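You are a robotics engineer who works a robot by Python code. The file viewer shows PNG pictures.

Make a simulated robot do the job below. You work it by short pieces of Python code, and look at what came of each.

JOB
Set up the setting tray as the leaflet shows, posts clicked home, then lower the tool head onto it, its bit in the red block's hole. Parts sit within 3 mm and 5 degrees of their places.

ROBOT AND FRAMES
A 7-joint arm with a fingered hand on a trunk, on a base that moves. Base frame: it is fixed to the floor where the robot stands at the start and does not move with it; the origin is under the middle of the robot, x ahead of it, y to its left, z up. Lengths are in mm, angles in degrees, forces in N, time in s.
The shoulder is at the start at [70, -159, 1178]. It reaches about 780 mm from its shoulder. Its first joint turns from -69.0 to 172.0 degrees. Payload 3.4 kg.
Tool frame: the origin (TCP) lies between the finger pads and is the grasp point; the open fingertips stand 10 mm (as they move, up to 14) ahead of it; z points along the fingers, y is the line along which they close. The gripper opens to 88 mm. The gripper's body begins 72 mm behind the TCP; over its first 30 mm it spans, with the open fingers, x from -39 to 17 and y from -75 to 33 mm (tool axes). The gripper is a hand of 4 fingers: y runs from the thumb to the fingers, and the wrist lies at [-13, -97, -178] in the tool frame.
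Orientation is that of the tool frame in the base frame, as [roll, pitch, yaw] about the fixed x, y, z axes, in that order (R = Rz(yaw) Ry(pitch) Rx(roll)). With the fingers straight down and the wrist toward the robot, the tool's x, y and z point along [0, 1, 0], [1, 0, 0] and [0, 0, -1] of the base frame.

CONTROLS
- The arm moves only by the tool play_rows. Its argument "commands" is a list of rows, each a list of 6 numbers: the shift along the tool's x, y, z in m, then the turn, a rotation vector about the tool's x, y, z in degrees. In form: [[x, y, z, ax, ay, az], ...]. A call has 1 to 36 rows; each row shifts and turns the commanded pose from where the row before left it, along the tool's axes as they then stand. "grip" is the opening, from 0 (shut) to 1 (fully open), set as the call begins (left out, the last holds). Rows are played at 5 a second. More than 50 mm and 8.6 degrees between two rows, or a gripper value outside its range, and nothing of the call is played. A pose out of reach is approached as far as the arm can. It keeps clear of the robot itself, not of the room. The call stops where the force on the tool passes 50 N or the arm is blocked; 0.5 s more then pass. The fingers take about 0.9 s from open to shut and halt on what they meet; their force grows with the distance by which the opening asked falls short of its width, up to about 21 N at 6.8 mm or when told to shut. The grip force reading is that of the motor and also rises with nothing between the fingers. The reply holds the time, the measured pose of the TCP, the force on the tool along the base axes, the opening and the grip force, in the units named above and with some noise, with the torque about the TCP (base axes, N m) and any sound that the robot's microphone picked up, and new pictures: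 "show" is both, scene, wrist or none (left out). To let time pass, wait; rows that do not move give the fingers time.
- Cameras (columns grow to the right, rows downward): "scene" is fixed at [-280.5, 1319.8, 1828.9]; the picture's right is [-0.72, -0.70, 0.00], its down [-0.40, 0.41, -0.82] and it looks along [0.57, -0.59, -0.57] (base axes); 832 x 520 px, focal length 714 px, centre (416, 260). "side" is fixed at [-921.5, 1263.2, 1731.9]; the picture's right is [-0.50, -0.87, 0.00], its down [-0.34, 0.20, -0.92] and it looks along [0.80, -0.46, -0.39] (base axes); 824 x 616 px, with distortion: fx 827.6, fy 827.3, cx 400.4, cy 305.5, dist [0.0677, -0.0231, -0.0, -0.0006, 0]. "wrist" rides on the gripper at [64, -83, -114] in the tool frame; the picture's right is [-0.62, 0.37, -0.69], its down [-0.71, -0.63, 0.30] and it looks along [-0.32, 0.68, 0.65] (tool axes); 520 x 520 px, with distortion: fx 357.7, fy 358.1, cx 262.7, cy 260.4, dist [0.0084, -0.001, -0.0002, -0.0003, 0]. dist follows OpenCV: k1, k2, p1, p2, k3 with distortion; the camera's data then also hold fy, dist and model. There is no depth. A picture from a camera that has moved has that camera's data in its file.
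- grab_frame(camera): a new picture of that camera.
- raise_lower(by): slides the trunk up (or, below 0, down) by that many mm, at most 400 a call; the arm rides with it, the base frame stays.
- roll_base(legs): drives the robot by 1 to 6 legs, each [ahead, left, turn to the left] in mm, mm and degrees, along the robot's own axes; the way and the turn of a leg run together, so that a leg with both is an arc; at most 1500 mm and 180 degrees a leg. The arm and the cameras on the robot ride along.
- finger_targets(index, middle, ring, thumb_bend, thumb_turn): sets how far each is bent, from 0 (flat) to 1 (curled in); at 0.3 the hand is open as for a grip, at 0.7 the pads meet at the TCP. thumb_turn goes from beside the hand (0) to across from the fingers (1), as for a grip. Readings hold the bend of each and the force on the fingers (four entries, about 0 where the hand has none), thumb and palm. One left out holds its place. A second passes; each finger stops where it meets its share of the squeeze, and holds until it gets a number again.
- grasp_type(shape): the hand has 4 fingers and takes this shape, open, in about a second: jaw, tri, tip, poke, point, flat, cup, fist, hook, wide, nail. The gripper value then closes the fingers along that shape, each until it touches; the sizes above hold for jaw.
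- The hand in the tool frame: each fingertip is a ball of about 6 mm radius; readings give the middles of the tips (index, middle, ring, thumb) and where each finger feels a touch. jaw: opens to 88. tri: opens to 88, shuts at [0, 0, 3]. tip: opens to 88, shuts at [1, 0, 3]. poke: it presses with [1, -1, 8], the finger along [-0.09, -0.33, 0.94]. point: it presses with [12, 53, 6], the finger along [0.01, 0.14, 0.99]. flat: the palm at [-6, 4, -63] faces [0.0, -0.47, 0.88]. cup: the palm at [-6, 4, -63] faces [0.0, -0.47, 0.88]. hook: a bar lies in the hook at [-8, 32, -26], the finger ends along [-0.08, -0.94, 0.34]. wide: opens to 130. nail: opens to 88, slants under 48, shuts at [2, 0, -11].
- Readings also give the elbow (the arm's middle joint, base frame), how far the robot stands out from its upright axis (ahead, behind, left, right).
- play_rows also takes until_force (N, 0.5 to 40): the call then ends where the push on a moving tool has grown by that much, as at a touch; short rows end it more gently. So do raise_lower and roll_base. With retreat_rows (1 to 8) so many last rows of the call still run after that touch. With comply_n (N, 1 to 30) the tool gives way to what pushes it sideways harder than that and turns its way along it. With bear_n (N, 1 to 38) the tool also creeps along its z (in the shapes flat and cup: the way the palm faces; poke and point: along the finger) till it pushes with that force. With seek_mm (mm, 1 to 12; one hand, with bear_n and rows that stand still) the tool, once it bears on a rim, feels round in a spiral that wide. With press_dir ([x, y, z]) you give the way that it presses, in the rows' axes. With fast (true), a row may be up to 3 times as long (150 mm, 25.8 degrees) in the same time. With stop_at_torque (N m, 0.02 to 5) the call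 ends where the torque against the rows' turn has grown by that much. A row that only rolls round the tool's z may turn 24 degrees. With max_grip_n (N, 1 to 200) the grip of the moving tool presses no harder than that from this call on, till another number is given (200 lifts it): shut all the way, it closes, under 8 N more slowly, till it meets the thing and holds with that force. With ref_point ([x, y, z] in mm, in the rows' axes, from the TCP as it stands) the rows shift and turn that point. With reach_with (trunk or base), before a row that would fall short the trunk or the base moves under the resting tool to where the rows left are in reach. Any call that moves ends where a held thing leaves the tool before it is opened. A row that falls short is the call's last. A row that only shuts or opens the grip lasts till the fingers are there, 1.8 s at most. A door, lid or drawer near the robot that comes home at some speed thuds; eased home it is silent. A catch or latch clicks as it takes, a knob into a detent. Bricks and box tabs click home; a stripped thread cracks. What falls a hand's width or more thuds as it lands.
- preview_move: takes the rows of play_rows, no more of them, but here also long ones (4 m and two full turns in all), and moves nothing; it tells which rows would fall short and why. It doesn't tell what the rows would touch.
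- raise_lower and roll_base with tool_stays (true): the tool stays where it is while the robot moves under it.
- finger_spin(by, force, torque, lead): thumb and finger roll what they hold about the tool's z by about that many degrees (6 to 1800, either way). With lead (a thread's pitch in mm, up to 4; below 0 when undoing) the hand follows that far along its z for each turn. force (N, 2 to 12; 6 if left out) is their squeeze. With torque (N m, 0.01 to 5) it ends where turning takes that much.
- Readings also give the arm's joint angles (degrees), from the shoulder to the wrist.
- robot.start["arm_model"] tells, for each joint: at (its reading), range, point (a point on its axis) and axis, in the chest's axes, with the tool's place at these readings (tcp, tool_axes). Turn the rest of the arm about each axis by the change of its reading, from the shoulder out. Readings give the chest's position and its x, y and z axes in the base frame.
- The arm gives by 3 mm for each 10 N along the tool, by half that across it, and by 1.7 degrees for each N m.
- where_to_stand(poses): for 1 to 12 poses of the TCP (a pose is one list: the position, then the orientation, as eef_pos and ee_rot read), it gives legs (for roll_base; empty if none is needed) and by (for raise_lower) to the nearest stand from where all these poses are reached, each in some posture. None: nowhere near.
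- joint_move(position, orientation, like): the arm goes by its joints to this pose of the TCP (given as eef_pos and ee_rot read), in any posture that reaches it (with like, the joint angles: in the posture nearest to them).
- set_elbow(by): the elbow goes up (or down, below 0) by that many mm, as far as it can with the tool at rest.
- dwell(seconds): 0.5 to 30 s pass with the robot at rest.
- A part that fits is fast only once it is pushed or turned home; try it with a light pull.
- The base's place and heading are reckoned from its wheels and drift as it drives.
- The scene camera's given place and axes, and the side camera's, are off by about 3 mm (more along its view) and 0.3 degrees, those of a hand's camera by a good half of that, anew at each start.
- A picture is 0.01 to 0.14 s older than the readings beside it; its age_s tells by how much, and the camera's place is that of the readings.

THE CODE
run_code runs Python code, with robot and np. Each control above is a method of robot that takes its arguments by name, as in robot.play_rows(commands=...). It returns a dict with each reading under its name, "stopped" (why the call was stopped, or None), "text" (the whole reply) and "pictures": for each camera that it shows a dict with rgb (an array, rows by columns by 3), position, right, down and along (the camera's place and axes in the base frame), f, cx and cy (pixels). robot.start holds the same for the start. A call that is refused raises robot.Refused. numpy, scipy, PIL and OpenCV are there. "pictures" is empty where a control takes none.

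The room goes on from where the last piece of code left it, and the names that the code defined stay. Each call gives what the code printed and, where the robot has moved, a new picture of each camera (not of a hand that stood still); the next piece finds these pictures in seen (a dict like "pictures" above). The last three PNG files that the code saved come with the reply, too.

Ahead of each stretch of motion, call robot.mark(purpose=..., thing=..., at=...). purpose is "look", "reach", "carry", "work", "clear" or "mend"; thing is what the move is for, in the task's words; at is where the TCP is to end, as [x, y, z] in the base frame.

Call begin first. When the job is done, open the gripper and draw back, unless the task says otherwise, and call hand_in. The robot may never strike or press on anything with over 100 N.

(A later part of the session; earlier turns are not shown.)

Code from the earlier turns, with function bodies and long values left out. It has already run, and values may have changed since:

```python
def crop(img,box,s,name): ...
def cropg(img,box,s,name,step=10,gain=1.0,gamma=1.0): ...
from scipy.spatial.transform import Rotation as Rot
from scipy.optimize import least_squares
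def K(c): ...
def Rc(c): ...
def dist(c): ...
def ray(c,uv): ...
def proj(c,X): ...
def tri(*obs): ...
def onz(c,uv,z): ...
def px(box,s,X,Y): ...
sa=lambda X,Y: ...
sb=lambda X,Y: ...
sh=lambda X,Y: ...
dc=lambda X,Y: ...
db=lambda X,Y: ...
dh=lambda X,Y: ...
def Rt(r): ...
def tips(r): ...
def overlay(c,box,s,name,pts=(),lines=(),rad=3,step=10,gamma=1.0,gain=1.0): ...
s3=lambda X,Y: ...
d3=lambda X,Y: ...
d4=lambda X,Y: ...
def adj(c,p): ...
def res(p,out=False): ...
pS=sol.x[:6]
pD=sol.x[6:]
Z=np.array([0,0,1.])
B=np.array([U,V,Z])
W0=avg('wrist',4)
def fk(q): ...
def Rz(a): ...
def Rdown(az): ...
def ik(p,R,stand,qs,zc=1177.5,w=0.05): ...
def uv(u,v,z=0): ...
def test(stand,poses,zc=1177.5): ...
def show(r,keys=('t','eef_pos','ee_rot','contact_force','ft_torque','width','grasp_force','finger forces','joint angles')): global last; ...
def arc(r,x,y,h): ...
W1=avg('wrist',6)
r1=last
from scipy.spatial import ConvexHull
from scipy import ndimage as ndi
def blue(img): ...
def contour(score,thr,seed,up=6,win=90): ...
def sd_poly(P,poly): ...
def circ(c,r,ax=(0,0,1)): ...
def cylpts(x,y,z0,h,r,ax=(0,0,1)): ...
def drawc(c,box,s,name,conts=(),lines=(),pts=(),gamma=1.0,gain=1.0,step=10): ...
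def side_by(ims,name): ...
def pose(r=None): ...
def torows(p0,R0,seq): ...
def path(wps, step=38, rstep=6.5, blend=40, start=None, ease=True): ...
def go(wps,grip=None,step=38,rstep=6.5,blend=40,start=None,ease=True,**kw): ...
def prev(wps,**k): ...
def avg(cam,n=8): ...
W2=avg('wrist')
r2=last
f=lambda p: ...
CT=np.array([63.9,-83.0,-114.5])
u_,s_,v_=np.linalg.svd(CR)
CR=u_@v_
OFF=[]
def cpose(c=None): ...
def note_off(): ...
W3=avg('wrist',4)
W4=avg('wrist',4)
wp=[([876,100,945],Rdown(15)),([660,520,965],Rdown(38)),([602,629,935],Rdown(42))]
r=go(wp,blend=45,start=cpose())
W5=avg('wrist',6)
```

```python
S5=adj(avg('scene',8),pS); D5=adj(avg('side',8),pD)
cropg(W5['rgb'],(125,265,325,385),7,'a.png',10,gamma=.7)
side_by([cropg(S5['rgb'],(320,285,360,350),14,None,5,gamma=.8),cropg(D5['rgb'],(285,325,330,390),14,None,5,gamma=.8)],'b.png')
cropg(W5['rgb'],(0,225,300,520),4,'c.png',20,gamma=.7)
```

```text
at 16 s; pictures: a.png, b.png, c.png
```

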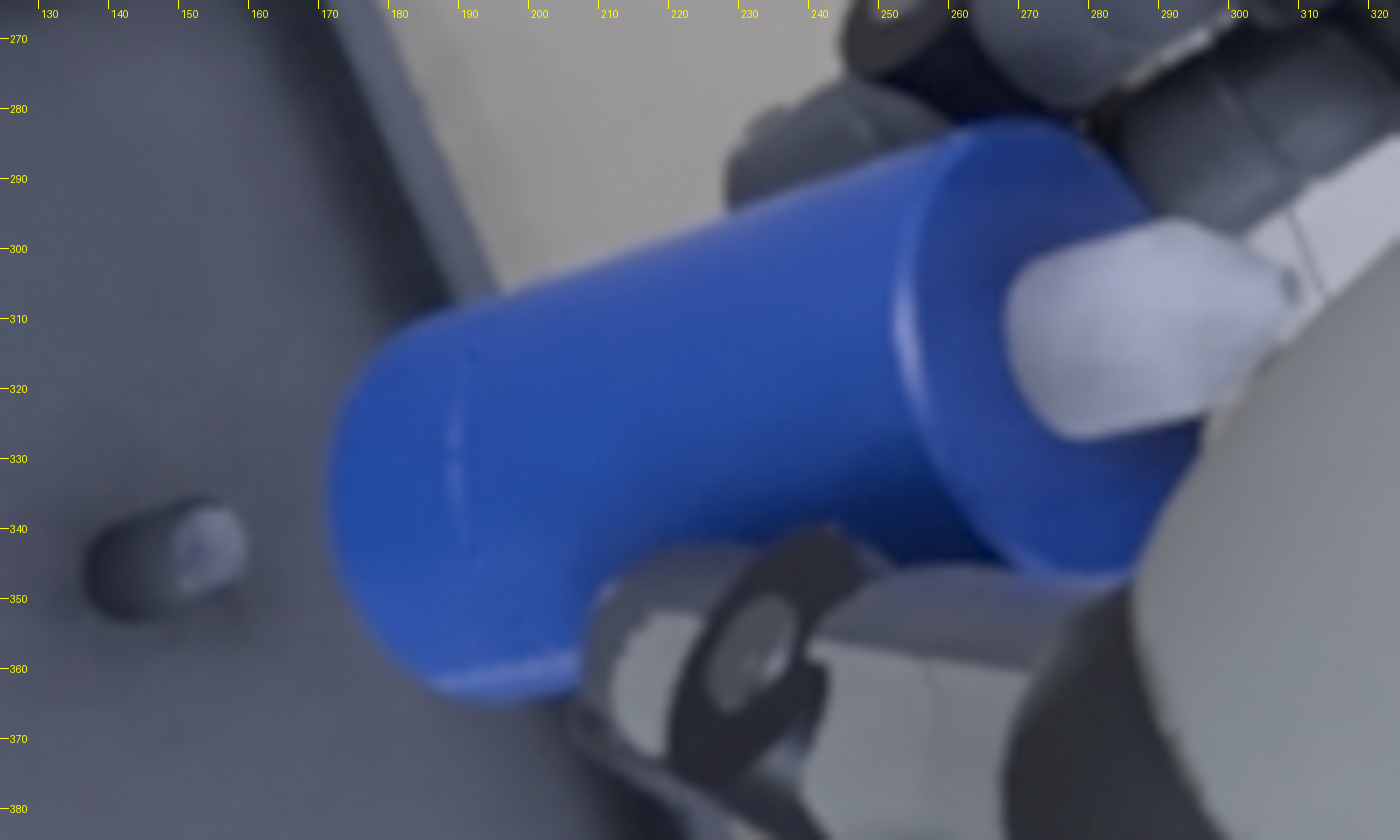

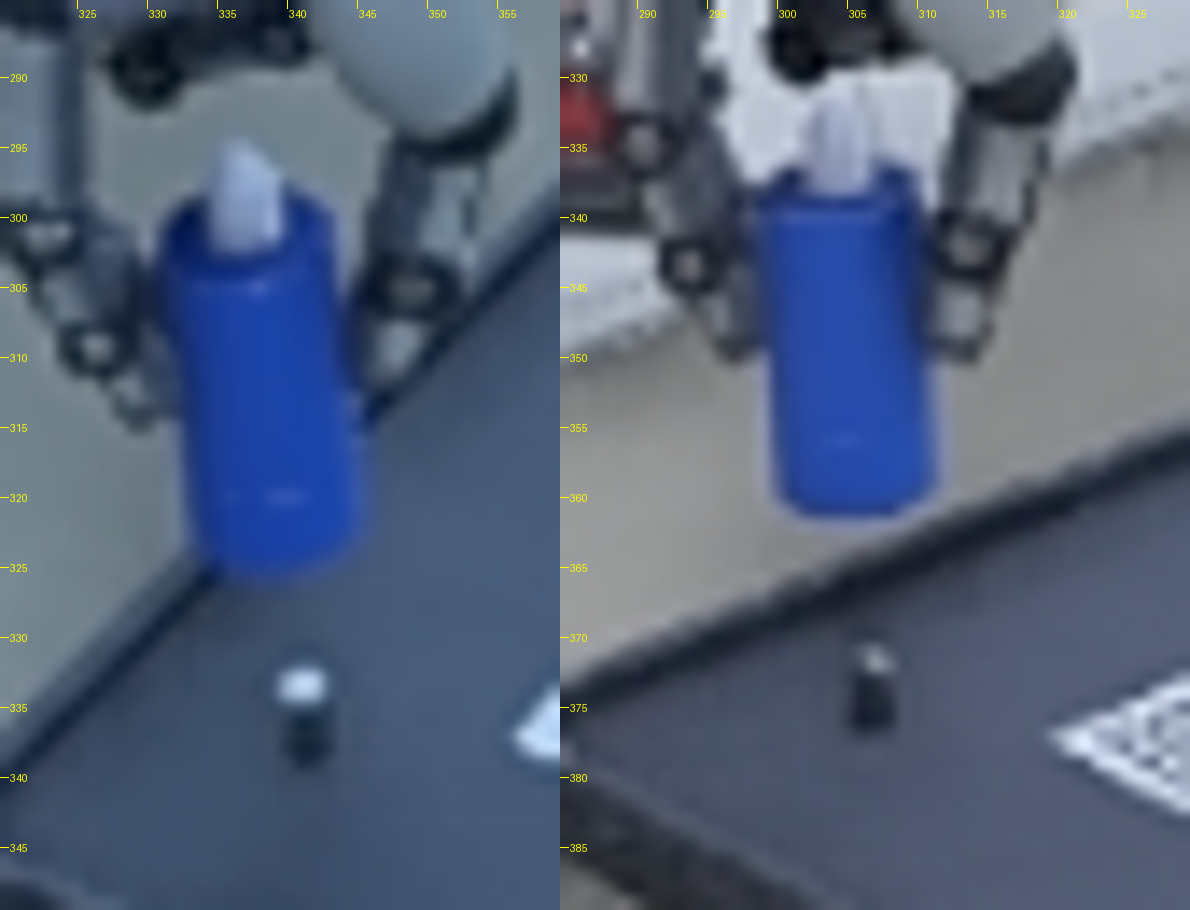

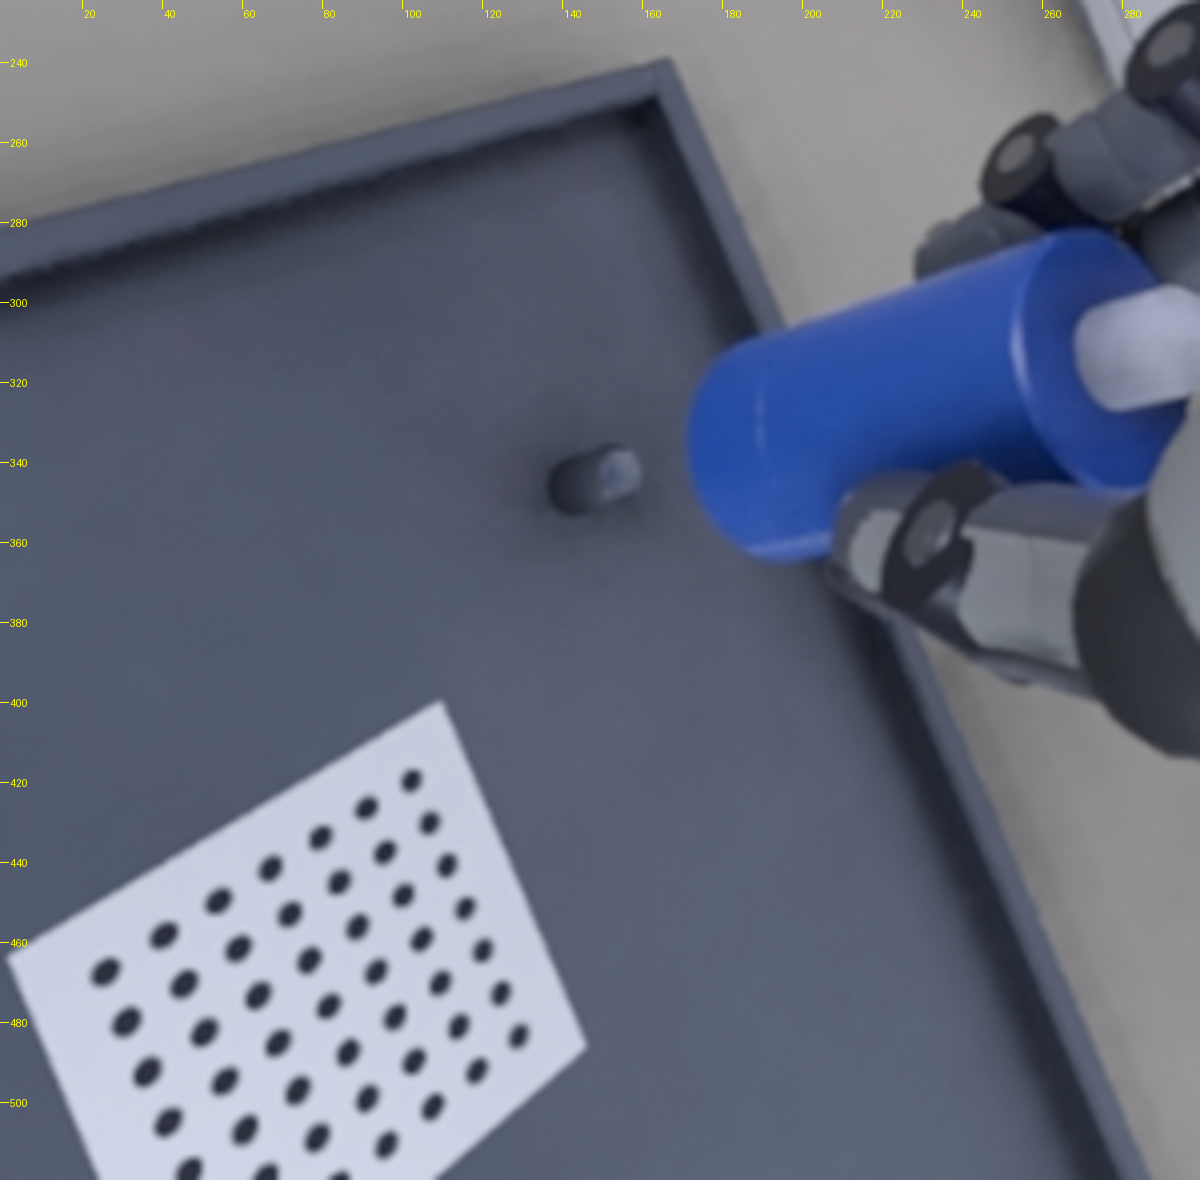

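```python
def edgepts(c,score,poly,rng=3.0,keep=None,sign=-1,minstep=8):
    # sub-pixel edge search along normals of a convex outline (image polygon)
    h=ConvexHull(poly); Vv=poly[h.vertices]; Vv=np.r_[Vv,Vv[:1]]; s=np.r_[0,np.cumsum(np.linalg.norm(np.diff(Vv,axis=0),axis=1))]
    t=np.arange(0,s[-1],1.0); Pp=np.c_[np.interp(t,s,Vv[:,0]),np.interp(t,s,Vv[:,1])]
    tg=np.roll(Pp,-1,0)-np.roll(Pp,1,0); n=np.c_[tg[:,1],-tg[:,0]]; n/=np.linalg.norm(n,axis=1)[:,None]
    out=[]; d=np.arange(-rng,rng+.01,.1)
    for p,nn in zip(Pp,n):
        if keep is not None and not keep(p): continue
        L=p+np.outer(d,nn); v=ndi.map_coordinates(score,[L[:,1],L[:,0]],order=3,prefilter=False)
        a,b=v[:5].mean(),v[-5:].mean()
        if sign*(b-a)<minstep: continue
        k=np.where(np.diff(np.sign(v-(a+b)/2))!=0)[0]
        if len(k)!=1: continue
        out.append(L[k[0]]+nn*.05)
    return np.array(out)
def postpts(p,r=13,h=50,ch=.8):
    ax=np.array([p[3],p[4],1.]); ax/=np.linalg.norm(ax); b=np.array(p[:3])
    return np.r_[circ(b,r-ch,ax),circ(b+ch*ax,r,ax),circ(b+(h-ch)*ax,r,ax),circ(b+h*ax,r-ch,ax)]
def keepW(p): return not((p[0]>203 and p[1]>335) or p[0]>286)
def fitpost(c,p,keep=keepW,r=13,h=50,fix=False,its=3):
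    sc=blue(c['rgb'])
    for it in range(its):
        E=edgepts(c,sc,proj(c,postpts(p,r,h)),5 if it==0 else 3,keep)
        g=(lambda x:np.r_[x,0,0]) if fix else (lambda x:x)
        s=least_squares(lambda x:sd_poly(E,proj(c,postpts(g(x),r,h))),p[:3] if fix else p,loss='soft_l1',f_scale=.3,x_scale=[1,1,1,.02,.02][:3 if fix else 5]); p=g(s.x)
    return p,E,np.std(s.fun)
for nm,c,kp in(('W1',W1,None),('W2',W2,lambda p:np.linalg.norm(p-[200,337])>10),('W3',W3,lambda p:p[0]<284),('W4',W4,keepW)):
    p,E,sd=fitpost(c,np.array([876,99.5,853,0,0.]),kp,fix=True); pc,Rr=cpose(c); print(nm,p,sd,len(E),'tool',Rr.T@(p[:3]-pc))
pc,Rr=cpose(W5)
p,E,sd=fitpost(W5,np.r_[pc+Rr@[2,-1,30],0,0]); print('W5',p[:3],np.degrees(p[3:]),sd,'tool',Rr.T@(p[:3]-pc)); P5=p; E5=E
ax=np.array([p[3],p[4],1.]); ax/=np.linalg.norm(ax)
drawc(W5,(125,265,325,385),7,'a.png',[E],[circ(p[:3],13,ax),circ(p[:3]+50*ax,13,ax),circ(p[:3]+50*ax,6,ax),circ(p[:3]+58*ax,6,ax)],[p[:3]+66*ax],gamma=.7)
# dot grid
def dots(c,box,thr=None):
    g=c['rgb'].astype(float).mean(2); sub=g[box[1]:box[3],box[0]:box[2]]
    cl=ndi.grey_closing(sub,size=(13,13)); d=(cl-sub); m=(d>.35*cl)&(cl>110)
    lab,n=ndi.label(m); out=[]
    for i in range(1,n+1):
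        mm=lab==i
        if 6<mm.sum()<150:
            md=ndi.binary_dilation(mm,iterations=2); ys,xs=np.nonzero(md)
            if ys.min()==0 or xs.min()==0 or ys.max()==sub.shape[0]-1 or xs.max()==sub.shape[1]-1: continue
            w=d[md]; out.append([(xs*w).sum()/w.sum()+box[0],(ys*w).sum()/w.sum()+box[1]])
    return np.array(out)
DT=dots(W5,(0,395,160,520)); G=np.array([B@onz(W5,d,866) for d in DT]); print(len(DT)); print(G[np.lexsort((G[:,0],(G[:,1]/2.5).round()))][:,:2].T)
```

```text
W1 [874.69  99.03 854.45   0.     0.  ] 0.18978958478762725 135 tool [-27.77 -25.93 296.85]
W2 [875.05 100.82 856.72   0.     0.  ] 0.30762269504960243 215 tool [ 2.21  0.79 95.02]
W3 [874.76 100.28 853.1    0.     0.  ] 0.5749243017325617 259 tool [ 0.94 -0.72 29.71]
W4 [871.56 101.05 858.01   0.     0.  ] 0.5324994188526969 179 tool [ 2.48 -3.63 24.5 ]
W5 [598.03 630.64 905.9 ] [9.52 0.5 ] 0.26474787521091053 tool [ 4.16 -2.82 29.46]
43
[[691.41 696.75 702.1  707.43 685.99 691.4  696.73 702.09 707.41 680.63 685.97 691.35 696.64 702.03 707.37 675.24 680.61 685.95 691.31 696.63 701.97
  707.33 675.2  680.57 685.89 691.25 696.59 701.93 707.28 675.17 680.52 685.84 691.19 696.6  701.87 707.29 675.11 680.48 685.81 691.15 696.55 701.84
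  707.2 ]
 [400.67 400.72 400.74 400.81 406.03 406.06 406.13 406.13 406.18 411.3  411.32 411.38 411.42 411.46 411.55 416.62 416.66 416.69 416.77 416.83 416.83
  416.83 421.98 422.04 422.07 422.13 422.16 422.21 422.25 427.32 427.35 427.39 427.46 427.5  427.51 427.57 432.67 432.73 432.79 432.83 432.81 432.93
  432.9 ]]
at 16 s; pictures: a.png
```

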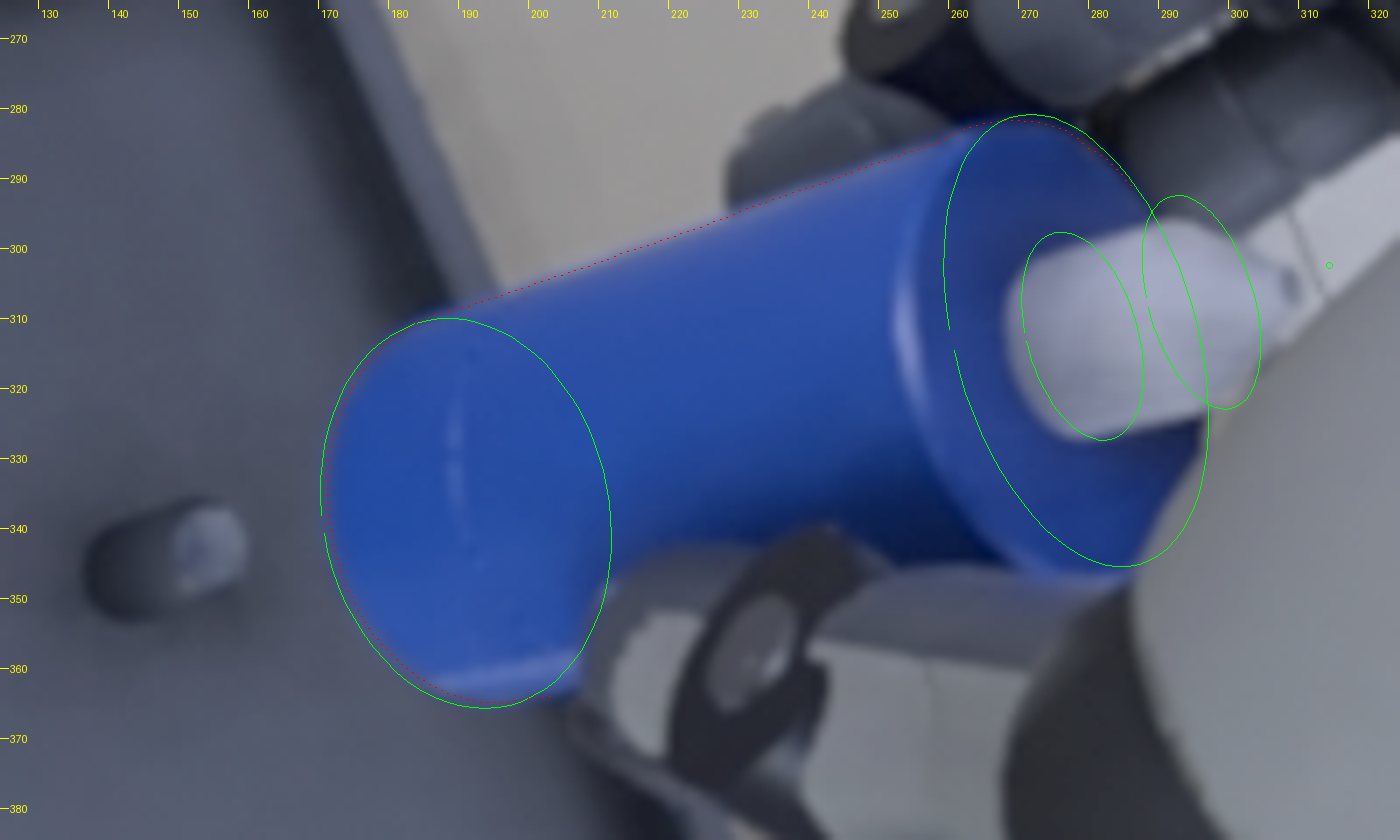

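```python
def axis(p):
    ax=np.array([p[3],p[4],1.]); return ax/np.linalg.norm(ax)
def pinpts(p,m):
    ax=axis(p); b=np.array(p[:3])+m[1]*ax
    return np.r_[circ(b,m[2],ax),circ(b+m[3]*ax,m[2],ax),circ(b+m[4]*ax,1.2,ax)]
def bodypts(p,m):
    ax=axis(p); b=np.array(p[:3]); r,h=m[0],m[1]; ch=m[5]
    return np.r_[circ(b,r-ch,ax),circ(b+ch*ax,r,ax),circ(b+(h-.8)*ax,r,ax),circ(b+h*ax,r-.8,ax)]
def red(c): return c['rgb'][...,0].astype(float)
def bnorm(c):
    a=c['rgb'].astype(float); return a[...,2]-a[...,0]
M0=np.array([13,50,6,7.5,15,.8])
views=[(W2,lambda p:np.linalg.norm(p-[200,337])>10,None),(W3,lambda p:p[0]<284,lambda p:p[0]<290 or p[1]<305),(W1,None,None)]
ps=[np.array([875,100.8,856,0,0]),np.array([874.8,100.3,853.1,0,0]),np.array([874.7,99,854,0,0])]; m=M0.copy()
for it in range(3):
    EE=[(edgepts(c,bnorm(c),proj(c,bodypts(p,m)),3,k),edgepts(c,red(c),proj(c,pinpts(p,m)),3,k2,minstep=30)) for (c,k,k2),p in zip(views,ps)]
    def f(x):
        mm=np.r_[13,x[:5]]; R=[]
        for i,((c,_,_),(E,E2)) in enumerate(zip(views,EE)):
            p=np.r_[x[5+3*i:8+3*i],0,0]; R+=list(sd_poly(E,proj(c,bodypts(p,mm)))-x[-1])+list(sd_poly(E2,proj(c,pinpts(p,mm))))
        return np.array(R)
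    s=least_squares(f,np.r_[m[1:],np.ravel([p[:3] for p in ps]),0],loss='soft_l1',f_scale=.3)
    m=np.r_[13,s.x[:5]]; ps=[np.r_[s.x[5+3*i:8+3*i],0,0] for i in range(3)]
print(m,ps,s.x[-1],np.std(s.fun))
def outline(c,X):
    h=ConvexHull(proj(c,X)); return X[np.r_[h.vertices,h.vertices[0]]]
side_by([drawc(c,b,sc,None,E,[outline(c,bodypts(p,m)),outline(c,pinpts(p,m)),circ(p[:3]+[0,0,m[1]-.4],12.6)],gamma=.7) for (c,_,_),E,p,b,sc in zip(views,EE,ps,[(105,300,215,390),(165,270,315,380)],[7,6])],'a.png')
```

```text
[13.   62.37  5.03  7.87 13.83 11.52] [array([874.27, 101.15, 846.4 ,   0.  ,   0.  ]), array([873.62, 100.77, 843.59,   0.  ,   0.  ]), array([873.03, 100.57, 850.66,   0.  ,   0.  ])] -0.49962640311702894 0.14868929574528356
at 16 s; pictures: a.png
```

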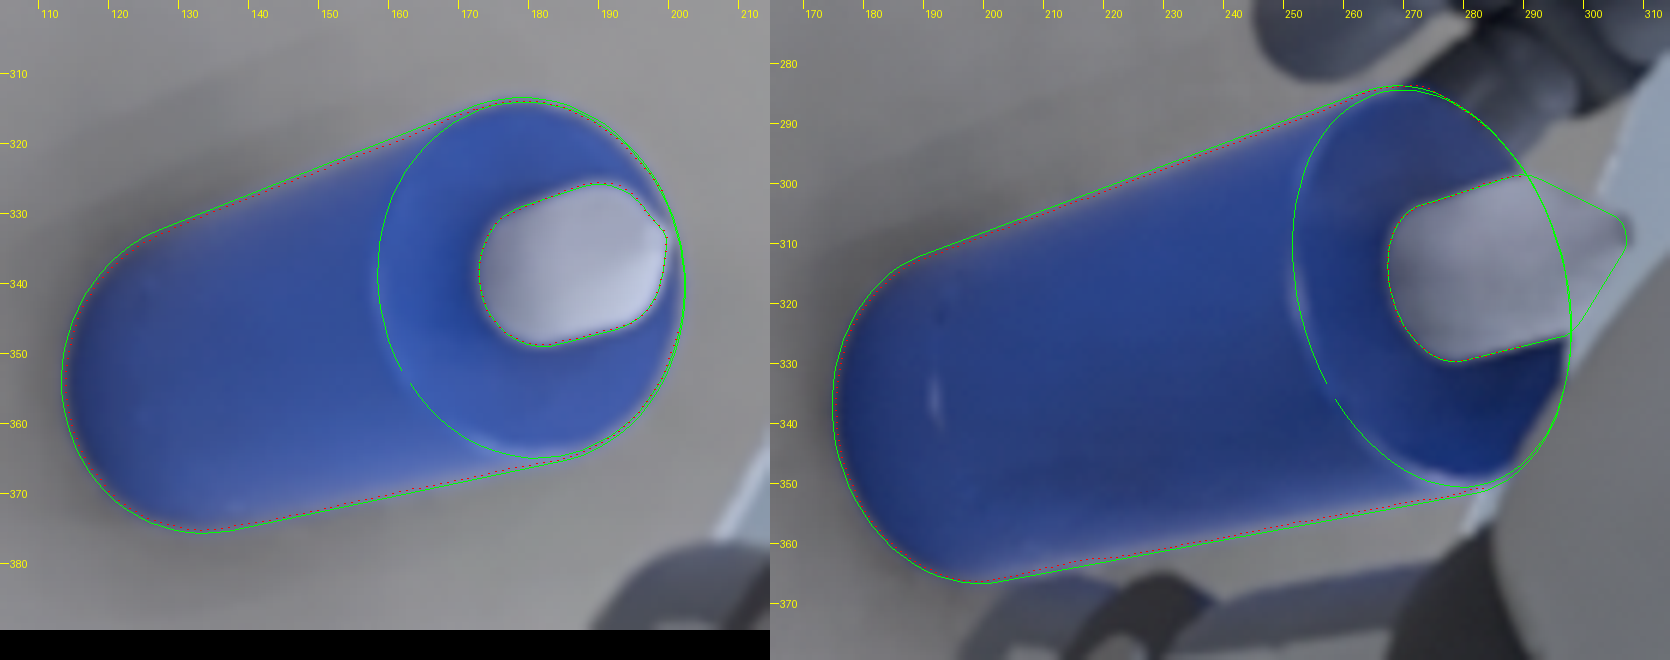

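```python
def f(x):
    mm=np.r_[x[:5],.8]; R=[]
    for i,((c,_,_),(E,E2)) in enumerate(zip(views,EE)):
        p=np.r_[x[5:8],0,0]; c2=adj(c,np.r_[x[9+3*i:12+3*i],0,0,0]) 
        R+=list(sd_poly(E,proj(c2,bodypts(p,mm)))-x[8])+list(sd_poly(E2,proj(c2,pinpts(p,mm))))
    return np.r_[R,x[9:]*np.array([1,1,1,1,1,1,.5,.5,1])*3]
s=least_squares(f,np.r_[13,51,5,7.8,13.8,875,100,853,0,np.zeros(9)],loss='soft_l1',f_scale=.3); print(s.x,np.std(s.fun))
PM=np.r_[s.x[:5],.8]; EB=s.x[8]
def keepPin(p): return p[0]<289 or (p[0]<297 and p[1]>318)
def fitheld(c,p,tip=None,keep=keepW):
    for it in range(3):
        E=edgepts(c,bnorm(c),proj(c,bodypts(p,PM)),5 if it==0 else 3,keep); E2=edgepts(c,red(c),proj(c,pinpts(p,PM)),5 if it==0 else 3,keepPin,minstep=30)
        def g(x):
            R=np.r_[sd_poly(E,proj(c,bodypts(x,PM)))-EB,sd_poly(E2,proj(c,pinpts(x,PM)))]
            if tip is not None: R=np.r_[R,2*(proj(c,x[:3]+(PM[1]+PM[4])*axis(x))-tip)]
            return R
        s=least_squares(g,p,loss='soft_l1',f_scale=.3,x_scale=[1,1,1,.02,.02]); p=s.x
    pc,Rr=cpose(c); print('post bottom',p[:3],'tilt',np.degrees(p[3:]),'sd',np.std(s.fun),'tool bottom',Rr.T@(p[:3]-pc),'mid',Rr.T@(p[:3]+28*axis(p)-pc))
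    return p,E,E2
p4,_,_=fitheld(W4,np.array([875,100,853,0,0.]))
pc,Rr=cpose(W5)
p5,E,E2=fitheld(W5,np.r_[pc+Rr@[3,-1,30],0,0])
p5b,E,E2=fitheld(W5,p5,tip=px((125,265),7,1288,285))
p=p5b
drawc(W5,(125,265,325,385),7,'a.png',[E,E2],[outline(W5,bodypts(p,PM)),outline(W5,pinpts(p,PM)),circ(p[:3]+(PM[1]-.4)*axis(p),PM[0]-.4,axis(p))],gamma=.7)
ptop=px((125,265),7,210,548)
for z in(874,877,880): print(z,onz(W5,ptop,z))
```

```text
[ 13.46  53.24   5.18   8.12  14.34 876.62  99.59 850.04  -0.62  -0.64  -0.42  -0.58   0.06   0.06   0.15   1.44   0.98   0.02] 0.20041818738331163
post bottom [875.48  99.23 851.36] tilt [-0.4   1.17] sd 0.15143508704853653 tool bottom [-0.26 -0.3  31.17] mid [ 0.26 -0.34  3.17]
post bottom [600.43 630.96 903.69] tilt [ 2.87 -0.62] sd 0.1690732372856155 tool bottom [ 2.81 -0.82 31.67] mid [1.65 0.09 3.71]
post bottom [600.41 630.96 903.72] tilt [ 2.9  -0.62] sd 0.2321439074233114 tool bottom [ 2.82 -0.83 31.65] mid [1.66 0.08 3.69]
874 [596.37 633.24 874.  ]
877 [594.7  633.05 877.  ]
880 [593.02 632.85 880.  ]
at 16 s; pictures: a.png
```

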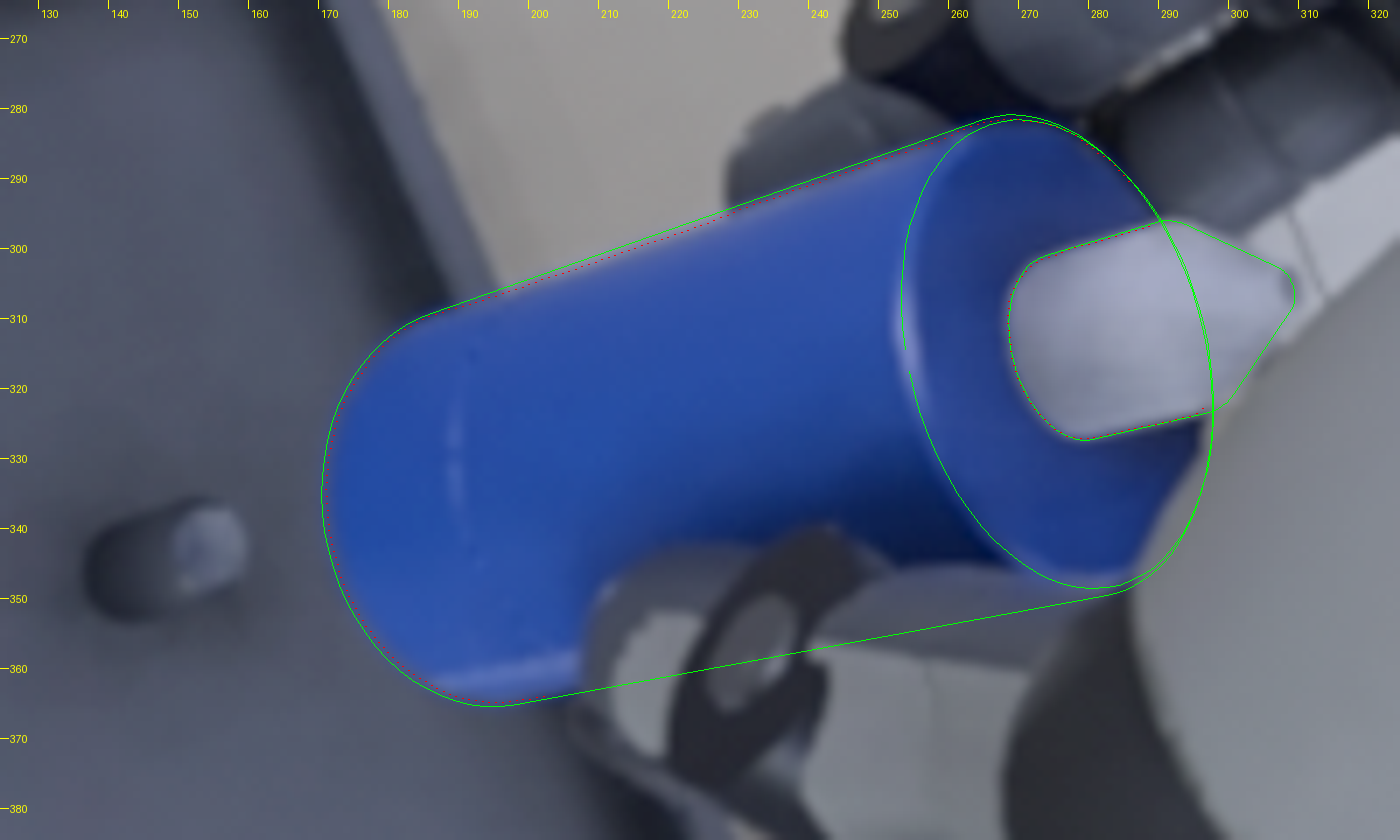

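```python
def centroid(c,p,r=3,bright=True):
    g=c['rgb'].astype(float).mean(2); x,y=int(round(p[0])),int(round(p[1])); sub=g[y-r:y+r+1,x-r:x+r+1]
    w=np.clip(sub-(np.median(sub)+sub.max())/2*0.5-np.median(sub)*.5,0,None); ys,xs=np.mgrid[-r:r+1,-r:r+1]
    return np.array([x+(xs*w).sum()/w.sum(),y+(ys*w).sum()/w.sum()])
pegS=centroid(S5,(341,333.4)); print(pegS)
pegD=px((285,325),14,872-560,655); print(pegD)
def fit_fixed(cams,p):
    for it in range(3):
        EE=[(edgepts(c,bnorm(c),proj(c,bodypts(p,PM)),2.5),edgepts(c,red(c),proj(c,pinpts(p,PM)),1.6,minstep=40)) for c in cams]
        def g(x): return np.concatenate([np.r_[sd_poly(E,proj(c,bodypts(x[:5],PM)))-x[5],sd_poly(E2,proj(c,pinpts(x[:5],PM)))] for c,(E,E2) in zip(cams,EE)])
        s=least_squares(g,np.r_[p,0],loss='soft_l1',f_scale=.2,x_scale=[1,1,1,.02,.02,1]); p=s.x[:5]
    return p,EE,s
pf,EE5,s=fit_fixed([S5,D5],np.array([600.5,621,906,.03,0])); print(pf[:3],np.degrees(pf[3:]),s.x[5],np.std(s.fun))
print('peg',tri((S5,pegS),(D5,pegD)))
for z in(874,876,878): print(onz(S5,pegS,z),onz(D5,pegD,z))
side_by([drawc(c,b,14,None,E,[outline(c,bodypts(pf,PM)),outline(c,pinpts(pf,PM))],step=5) for c,E,b in zip([S5,D5],EE5,[(320,285,360,350),(285,325,330,390)])],'a.png')
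```

```text
[341.13 333.47]
[306.79 371.29]
[597.43 624.09 903.98] [ 3.93 -0.94] -0.551109341336998 0.356878560890954
peg (array([594.75, 624.22, 876.46]), array([ 0.06, -0.08, -0.06,  0.06]))
[596.91 622.66 874.  ] [599.32 622.15 874.  ]
[595.08 624.12 876.  ] [595.77 623.64 876.  ]
[593.24 625.58 878.  ] [592.22 625.13 878.  ]
at 16 s; pictures: a.png
```

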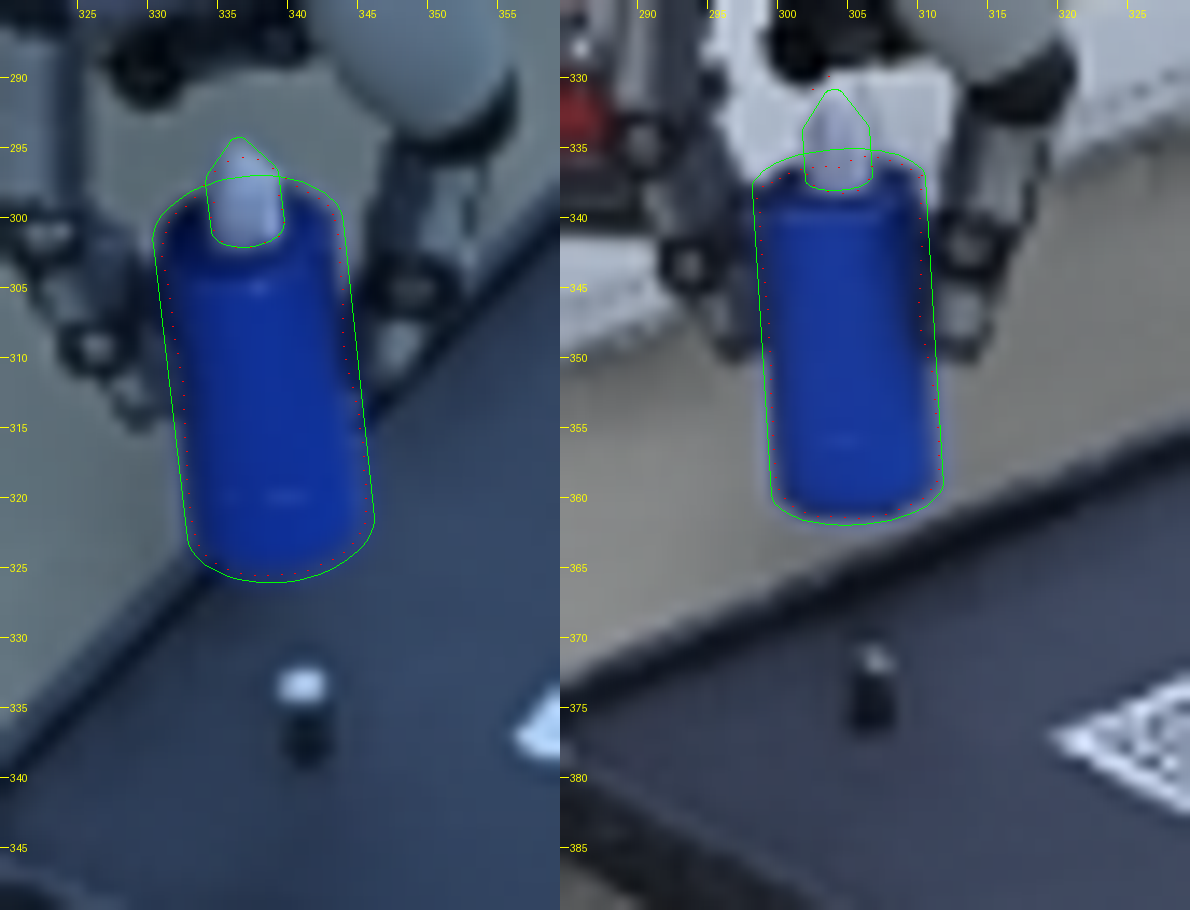

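```python
def align(a,b):
    a=np.array(a,float)/np.linalg.norm(a); b=np.array(b,float)/np.linalg.norm(b); c=np.cross(a,b); n=np.linalg.norm(c)
    return np.eye(3) if n<1e-9 else Rot.from_rotvec(c/n*np.arctan2(n,a@b)).as_matrix()
pc,Rr=cpose(); foot_t=Rr.T@(p5b[:3]-pc); ax_t=Rr.T@axis([0,0,0,np.radians(3.1),np.radians(-.7)])
Rn=align(Rr@ax_t,Z)@Rr; pegF=np.array([595.4,633.1,876.])
tgt=pegF+[0,0,5]-Rn@foot_t; print(tgt)
r=go([(tgt,Rn)],step=10,start=(pc,Rr)); note_off()
W6=avg('wrist',6); r6=last
pc,Rr=cpose(W6)
p6,E,E2=fitheld(W6,np.r_[pc+Rr@foot_t,0,0])
def gridpose(c,box=(0,300,260,520),z=865):
    DT=dots(c,box); G=np.array([B@onz(c,d,z) for d in DT]); return DT,G
DT6,G6=gridpose(W6); print(len(G6)); print(G6[np.lexsort((G6[:,0],(G6[:,1]/2.5).round()))][:,:2].T)
S6=adj(avg('scene',6),pS); D6=adj(avg('side',6),pD)
side_by([cropg(S6['rgb'],(320,290,360,350),14,None,5,gamma=.8),cropg(D6['rgb'],(285,330,330,390),14,None,5,gamma=.8)],'b.png')
```

```text
[596.13 631.89 912.75]
stopped: None | t=16.9 eef_pos=[596.1, 632.0, 913.0] ee_rot=[178.2, 2.6, 131.9] contact_force=[-1.1, -0.4, -1.4] ft_torque=[-0.04, 0.02, 0.0] width=13.1 grasp_force=21.0 finger forces=[16.8, 10.0, 0.0, 0.1, 20.7, 0.0] joint angles=[121.1, -12.2, 50.7, 108.3, 57.8, 45.7, -66.3]
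   > joints allow a turn about the tool's z of: [30.0, -110.0]
   cam-derived tcp [596.92 632.25 914.05] [178.15   2.6  131.82]
post bottom [595.95 633.39 882.4 ] tilt [-0.1   0.17] sd 0.14222350170569156 tool bottom [ 2.93 -0.98 31.54] mid [ 1.75 -0.06  3.58]
40
[[697.92 703.29 708.64 692.5  697.85 703.26 708.62 687.07 692.45 697.8  703.2  708.58 676.3  681.7  687.03 692.41 697.79 703.15 708.55 676.25 681.64
  686.98 692.36 697.76 703.09 708.52 676.2  681.59 686.93 692.32 697.71 703.03 708.51 676.18 681.55 686.88 692.29 697.67 703.01 708.39]
 [401.07 401.08 401.13 406.42 406.47 406.48 406.53 411.72 411.77 411.82 411.83 411.88 417.05 417.08 417.12 417.18 417.22 417.26 417.3  422.45 422.47
  422.51 422.57 422.6  422.65 422.65 427.8  427.84 427.89 427.92 427.93 427.99 428.04 433.18 433.22 433.27 433.31 433.34 433.42 433.41]]
at 17 s; pictures: scene, wrist, side, b.png
```

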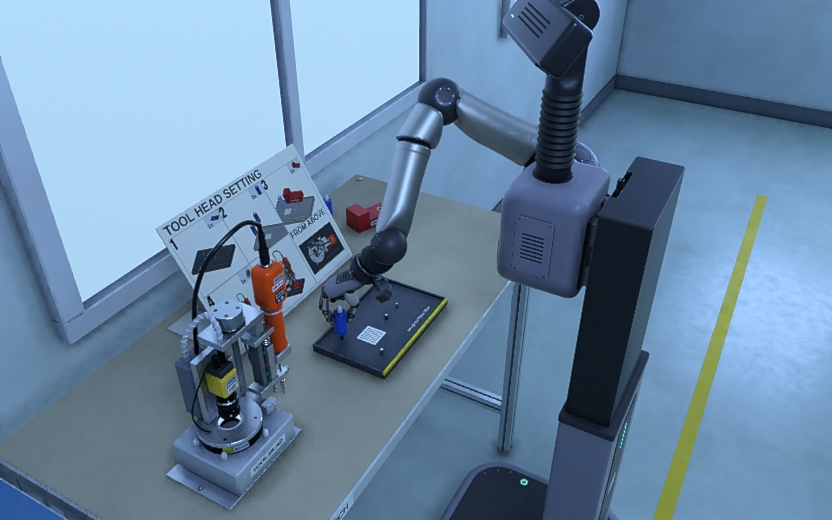

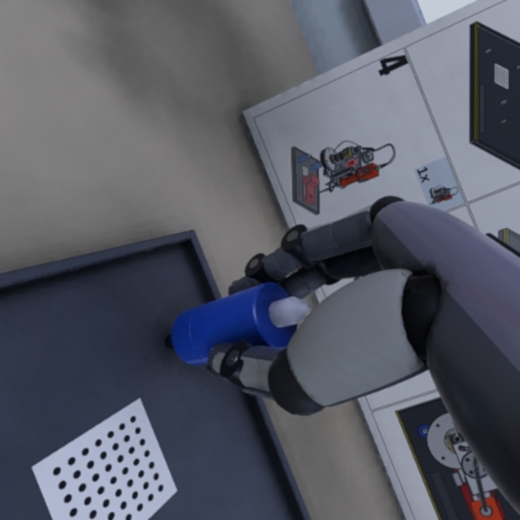

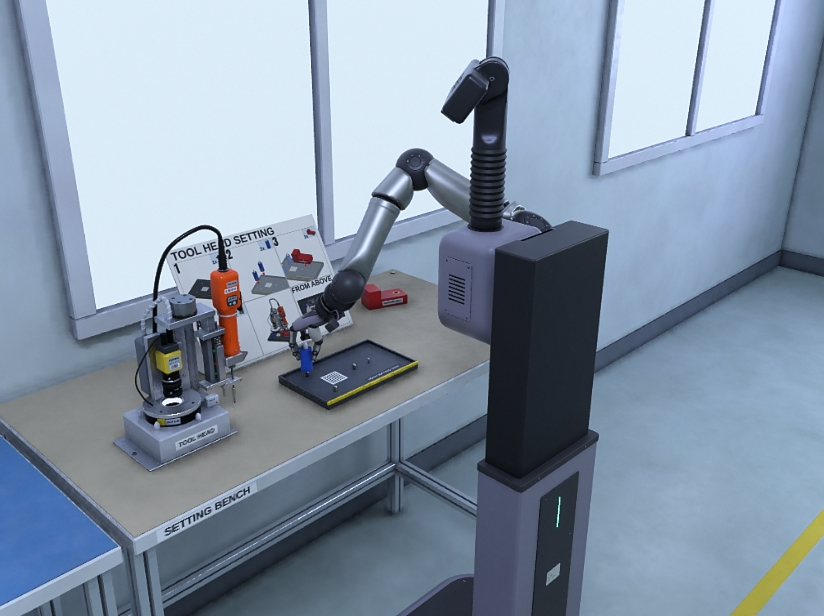

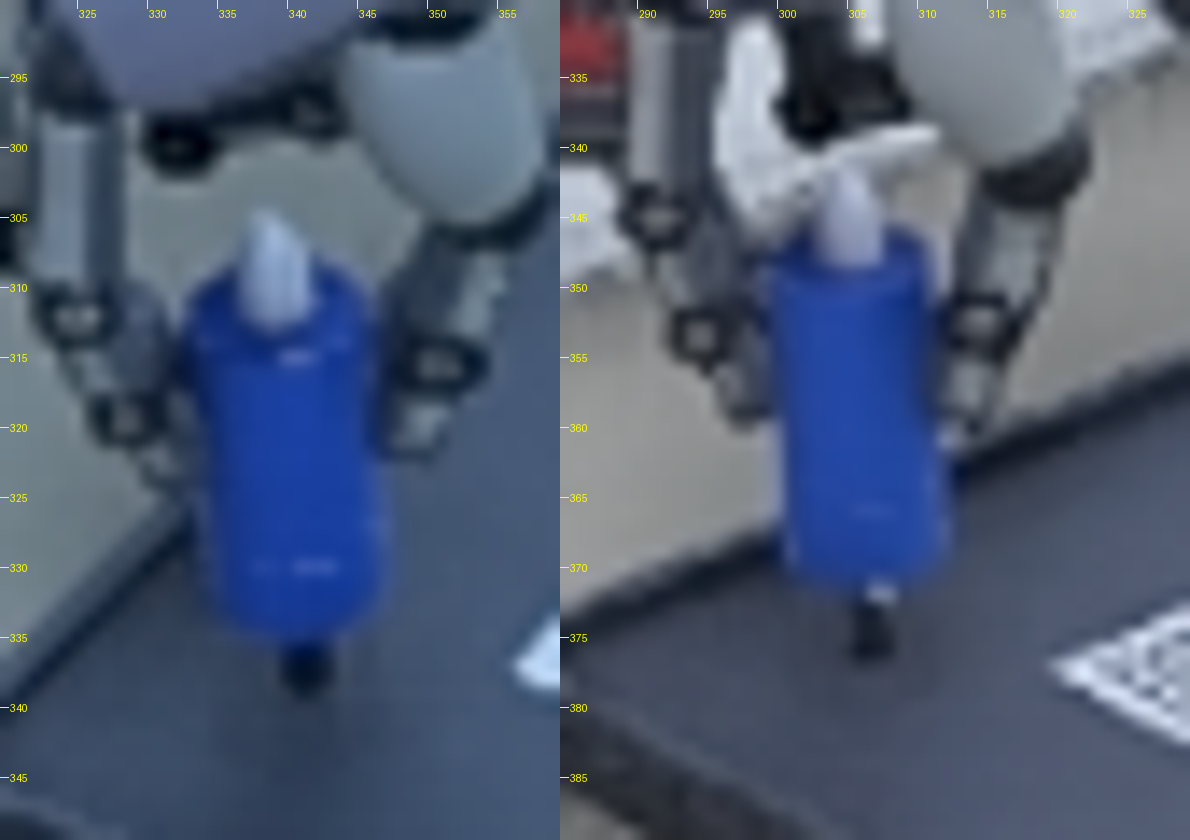

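```python
def lin(d,n,first=None):
    pc,Rr=cpose(); rows=[[float(x) for x in np.r_[Rr.T@np.array(d,float)/n/1000,0,0,0]] for i in range(n)]
    if first is not None: rows[0][:3]=[float(x) for x in np.array(rows[0][:3])+Rr.T@np.array(first,float)/1000]
    return rows
robot.mark(purpose='work',thing='first blue post',at=[596,632,894])
r=show(robot.play_rows(commands=lin([0,0,-22],14,first=[-1,-.3,0]),until_force=4)); note_off()
W7=avg('wrist',4); pc,Rr=cpose(W7)
p7,E,E2=fitheld(W7,np.r_[pc+Rr@foot_t,0,0])
```

```text
stopped: stopped in row 13: the force on the tool changed by as much as was asked; the commanded pose now lies on the row's line, as far along as the tool got | t=20.0 eef_pos=[596.8, 630.5, 897.1] ee_rot=[178.3, 2.7, 131.9] contact_force=[1.4, -0.2, 0.6] ft_torque=[0.02, 0.01, -0.07] width=14.0 grasp_force=21.1 finger forces=[14.3, 6.8, 0.2, 0.1, 18.3, 0.1] joint angles=[116.6, -11.4, 50.8, 107.6, 54.5, 48.3, -66.4]
   > joints allow a turn about the tool's z of: [40.0, -110.0]
   > heard: snap
   cam-derived tcp [596.39 630.69 898.69] [178.3    2.65 131.73]
post bottom [594.7  633.78 867.02] tilt [-0.43  0.28] sd 0.15525489763976094 tool bottom [ 4.89 -0.13 31.49] mid [3.83 0.63 3.52]
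at 20 s; pictures: scene, wrist, side
```

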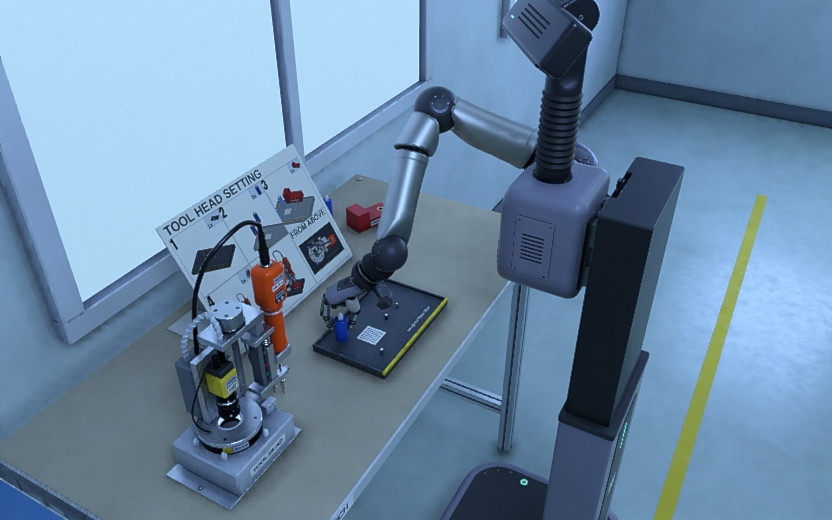

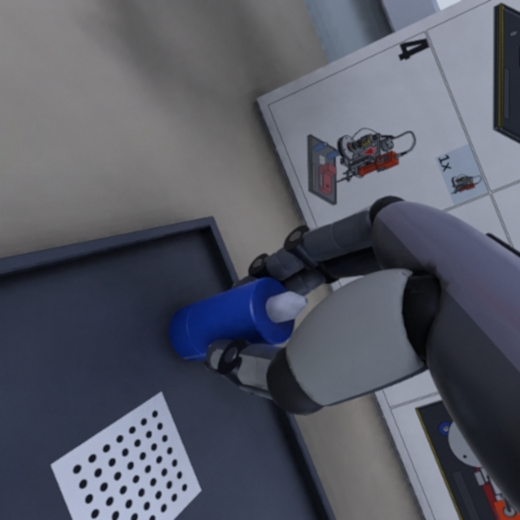

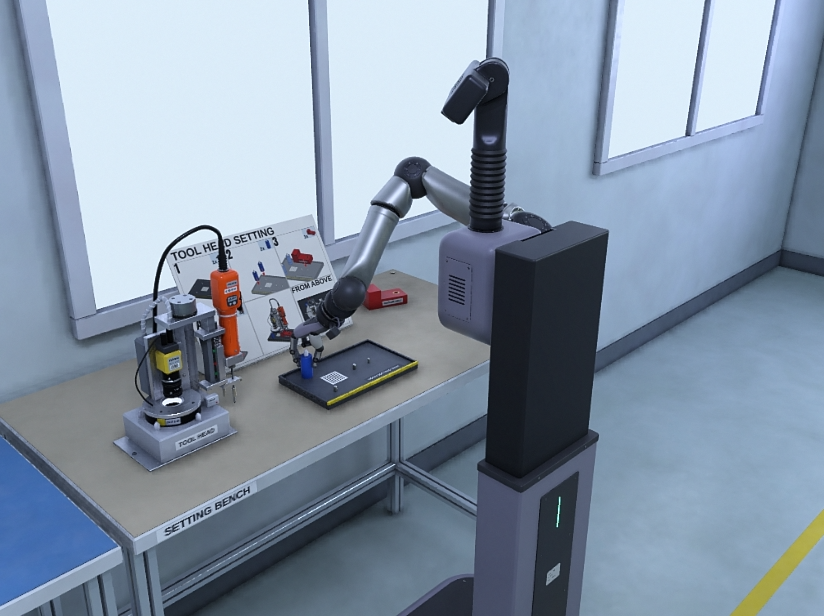

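```python
r=show(robot.play_rows(commands=lin([0,0,-7],7),until_force=12)); note_off()
W8=avg('wrist',3); pc,Rr=cpose(W8)
p8,E,E2=fitheld(W8,p7)
```

```text
stopped: None | t=21.7 eef_pos=[596.4, 631.5, 895.0] ee_rot=[178.0, 2.4, 131.8] contact_force=[2.2, -1.0, 11.2] ft_torque=[-0.02, 0.02, -0.12] width=15.6 grasp_force=20.7 finger forces=[14.7, 7.8, 0.0, 0.0, 19.3, 0.1] joint angles=[116.2, -11.7, 50.6, 107.2, 54.0, 48.4, -65.9]
   > joints allow a turn about the tool's z of: [40.0, -120.0]
   cam-derived tcp [595.89 630.63 896.92] [177.99   2.63 131.73]
post bottom [594.97 632.52 866.6 ] tilt [-0.58  0.25] sd 0.14285866904914943 tool bottom [ 3.41 -0.49 30.2 ] mid [2.4  0.36 2.23]
at 22 s; pictures: scene, wrist, side
```

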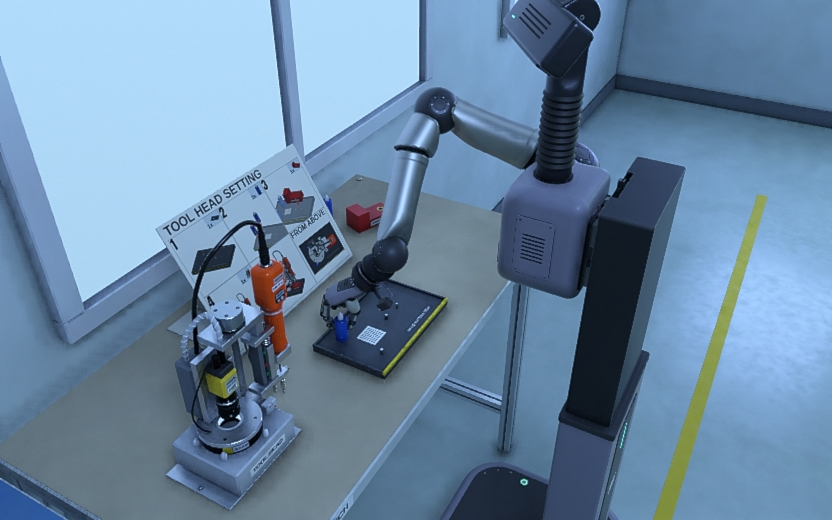

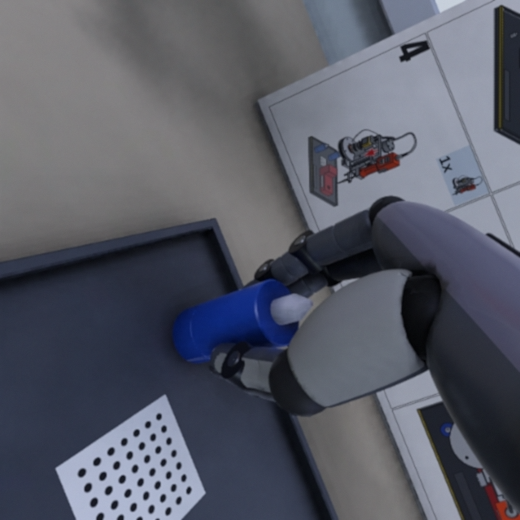

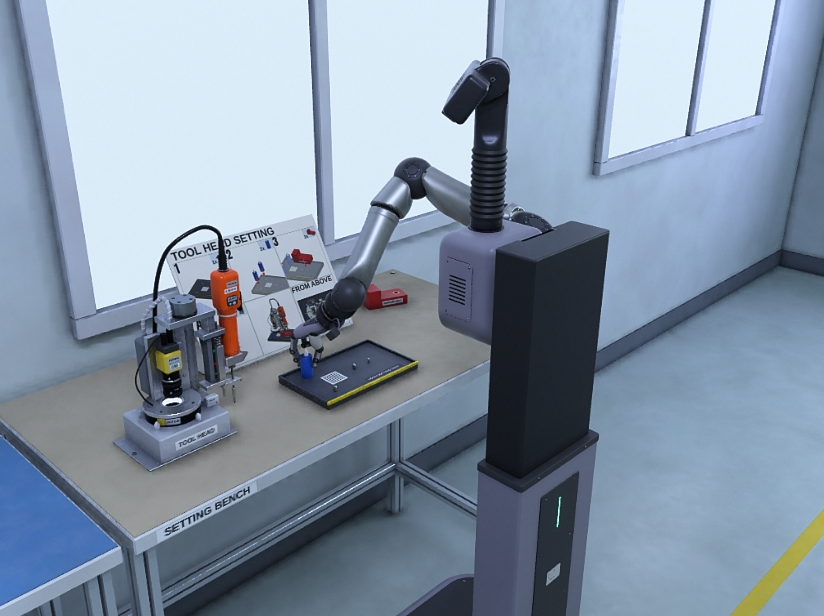

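```python
r=show(robot.play_rows(commands=lin([0,0,5],3))); note_off()
f0=r['contact_force'][2]
r=show(robot.play_rows(commands=lin([0,0,5],5)+[[0]*6]*2,until_force=max(2.5,f0+3))); note_off()
W9=avg('wrist',3); pc,Rr=cpose(W9)
p9,E,E2=fitheld(W9,p7)
DT9,G9=gridpose(W9,z=866.6); print(G9[:,0].max(),G9[:,1].max())
```

```text
stopped: None | t=22.5 eef_pos=[596.2, 632.0, 895.9] ee_rot=[178.2, 2.5, 131.8] contact_force=[1.1, 1.0, 2.3] ft_torque=[-0.01, 0.04, -0.07] width=15.3 grasp_force=21.1 finger forces=[14.6, 6.5, 0.0, 0.0, 18.1, 0.0] joint angles=[116.6, -11.5, 50.7, 107.5, 54.3, 48.2, -66.1]
   > joints allow a turn about the tool's z of: [40.0, -110.0]
   cam-derived tcp [594.69 631.58 897.22] [178.25   2.45 131.81]
stopped: stopped in row 6: the force on the tool changed by as much as was asked; the commanded pose now lies on the row's line, as far along as the tool got | t=24.3 eef_pos=[596.0, 632.3, 896.4] ee_rot=[178.3, 2.6, 131.8] contact_force=[0.3, 2.9, -2.6] ft_torque=[0.05, 0.0, -0.07] width=15.0 grasp_force=20.9 finger forces=[14.1, 6.6, 0.0, 0.1, 17.1, 0.1] joint angles=[116.7, -11.6, 50.8, 107.6, 54.5, 48.2, -66.1]
   > joints allow a turn about the tool's z of: [40.0, -110.0]
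   cam-derived tcp [594.52 631.86 897.64] [178.34   2.49 131.78]
post bottom [593.71 633.48 866.33] tilt [-0.46  0.09] sd 0.1312162241373579 tool bottom [ 3.12 -0.43 31.2 ] mid [2.08 0.24 3.23]
707.2660246756054 433.54527742520105
at 24 s; pictures: scene, wrist, side
```

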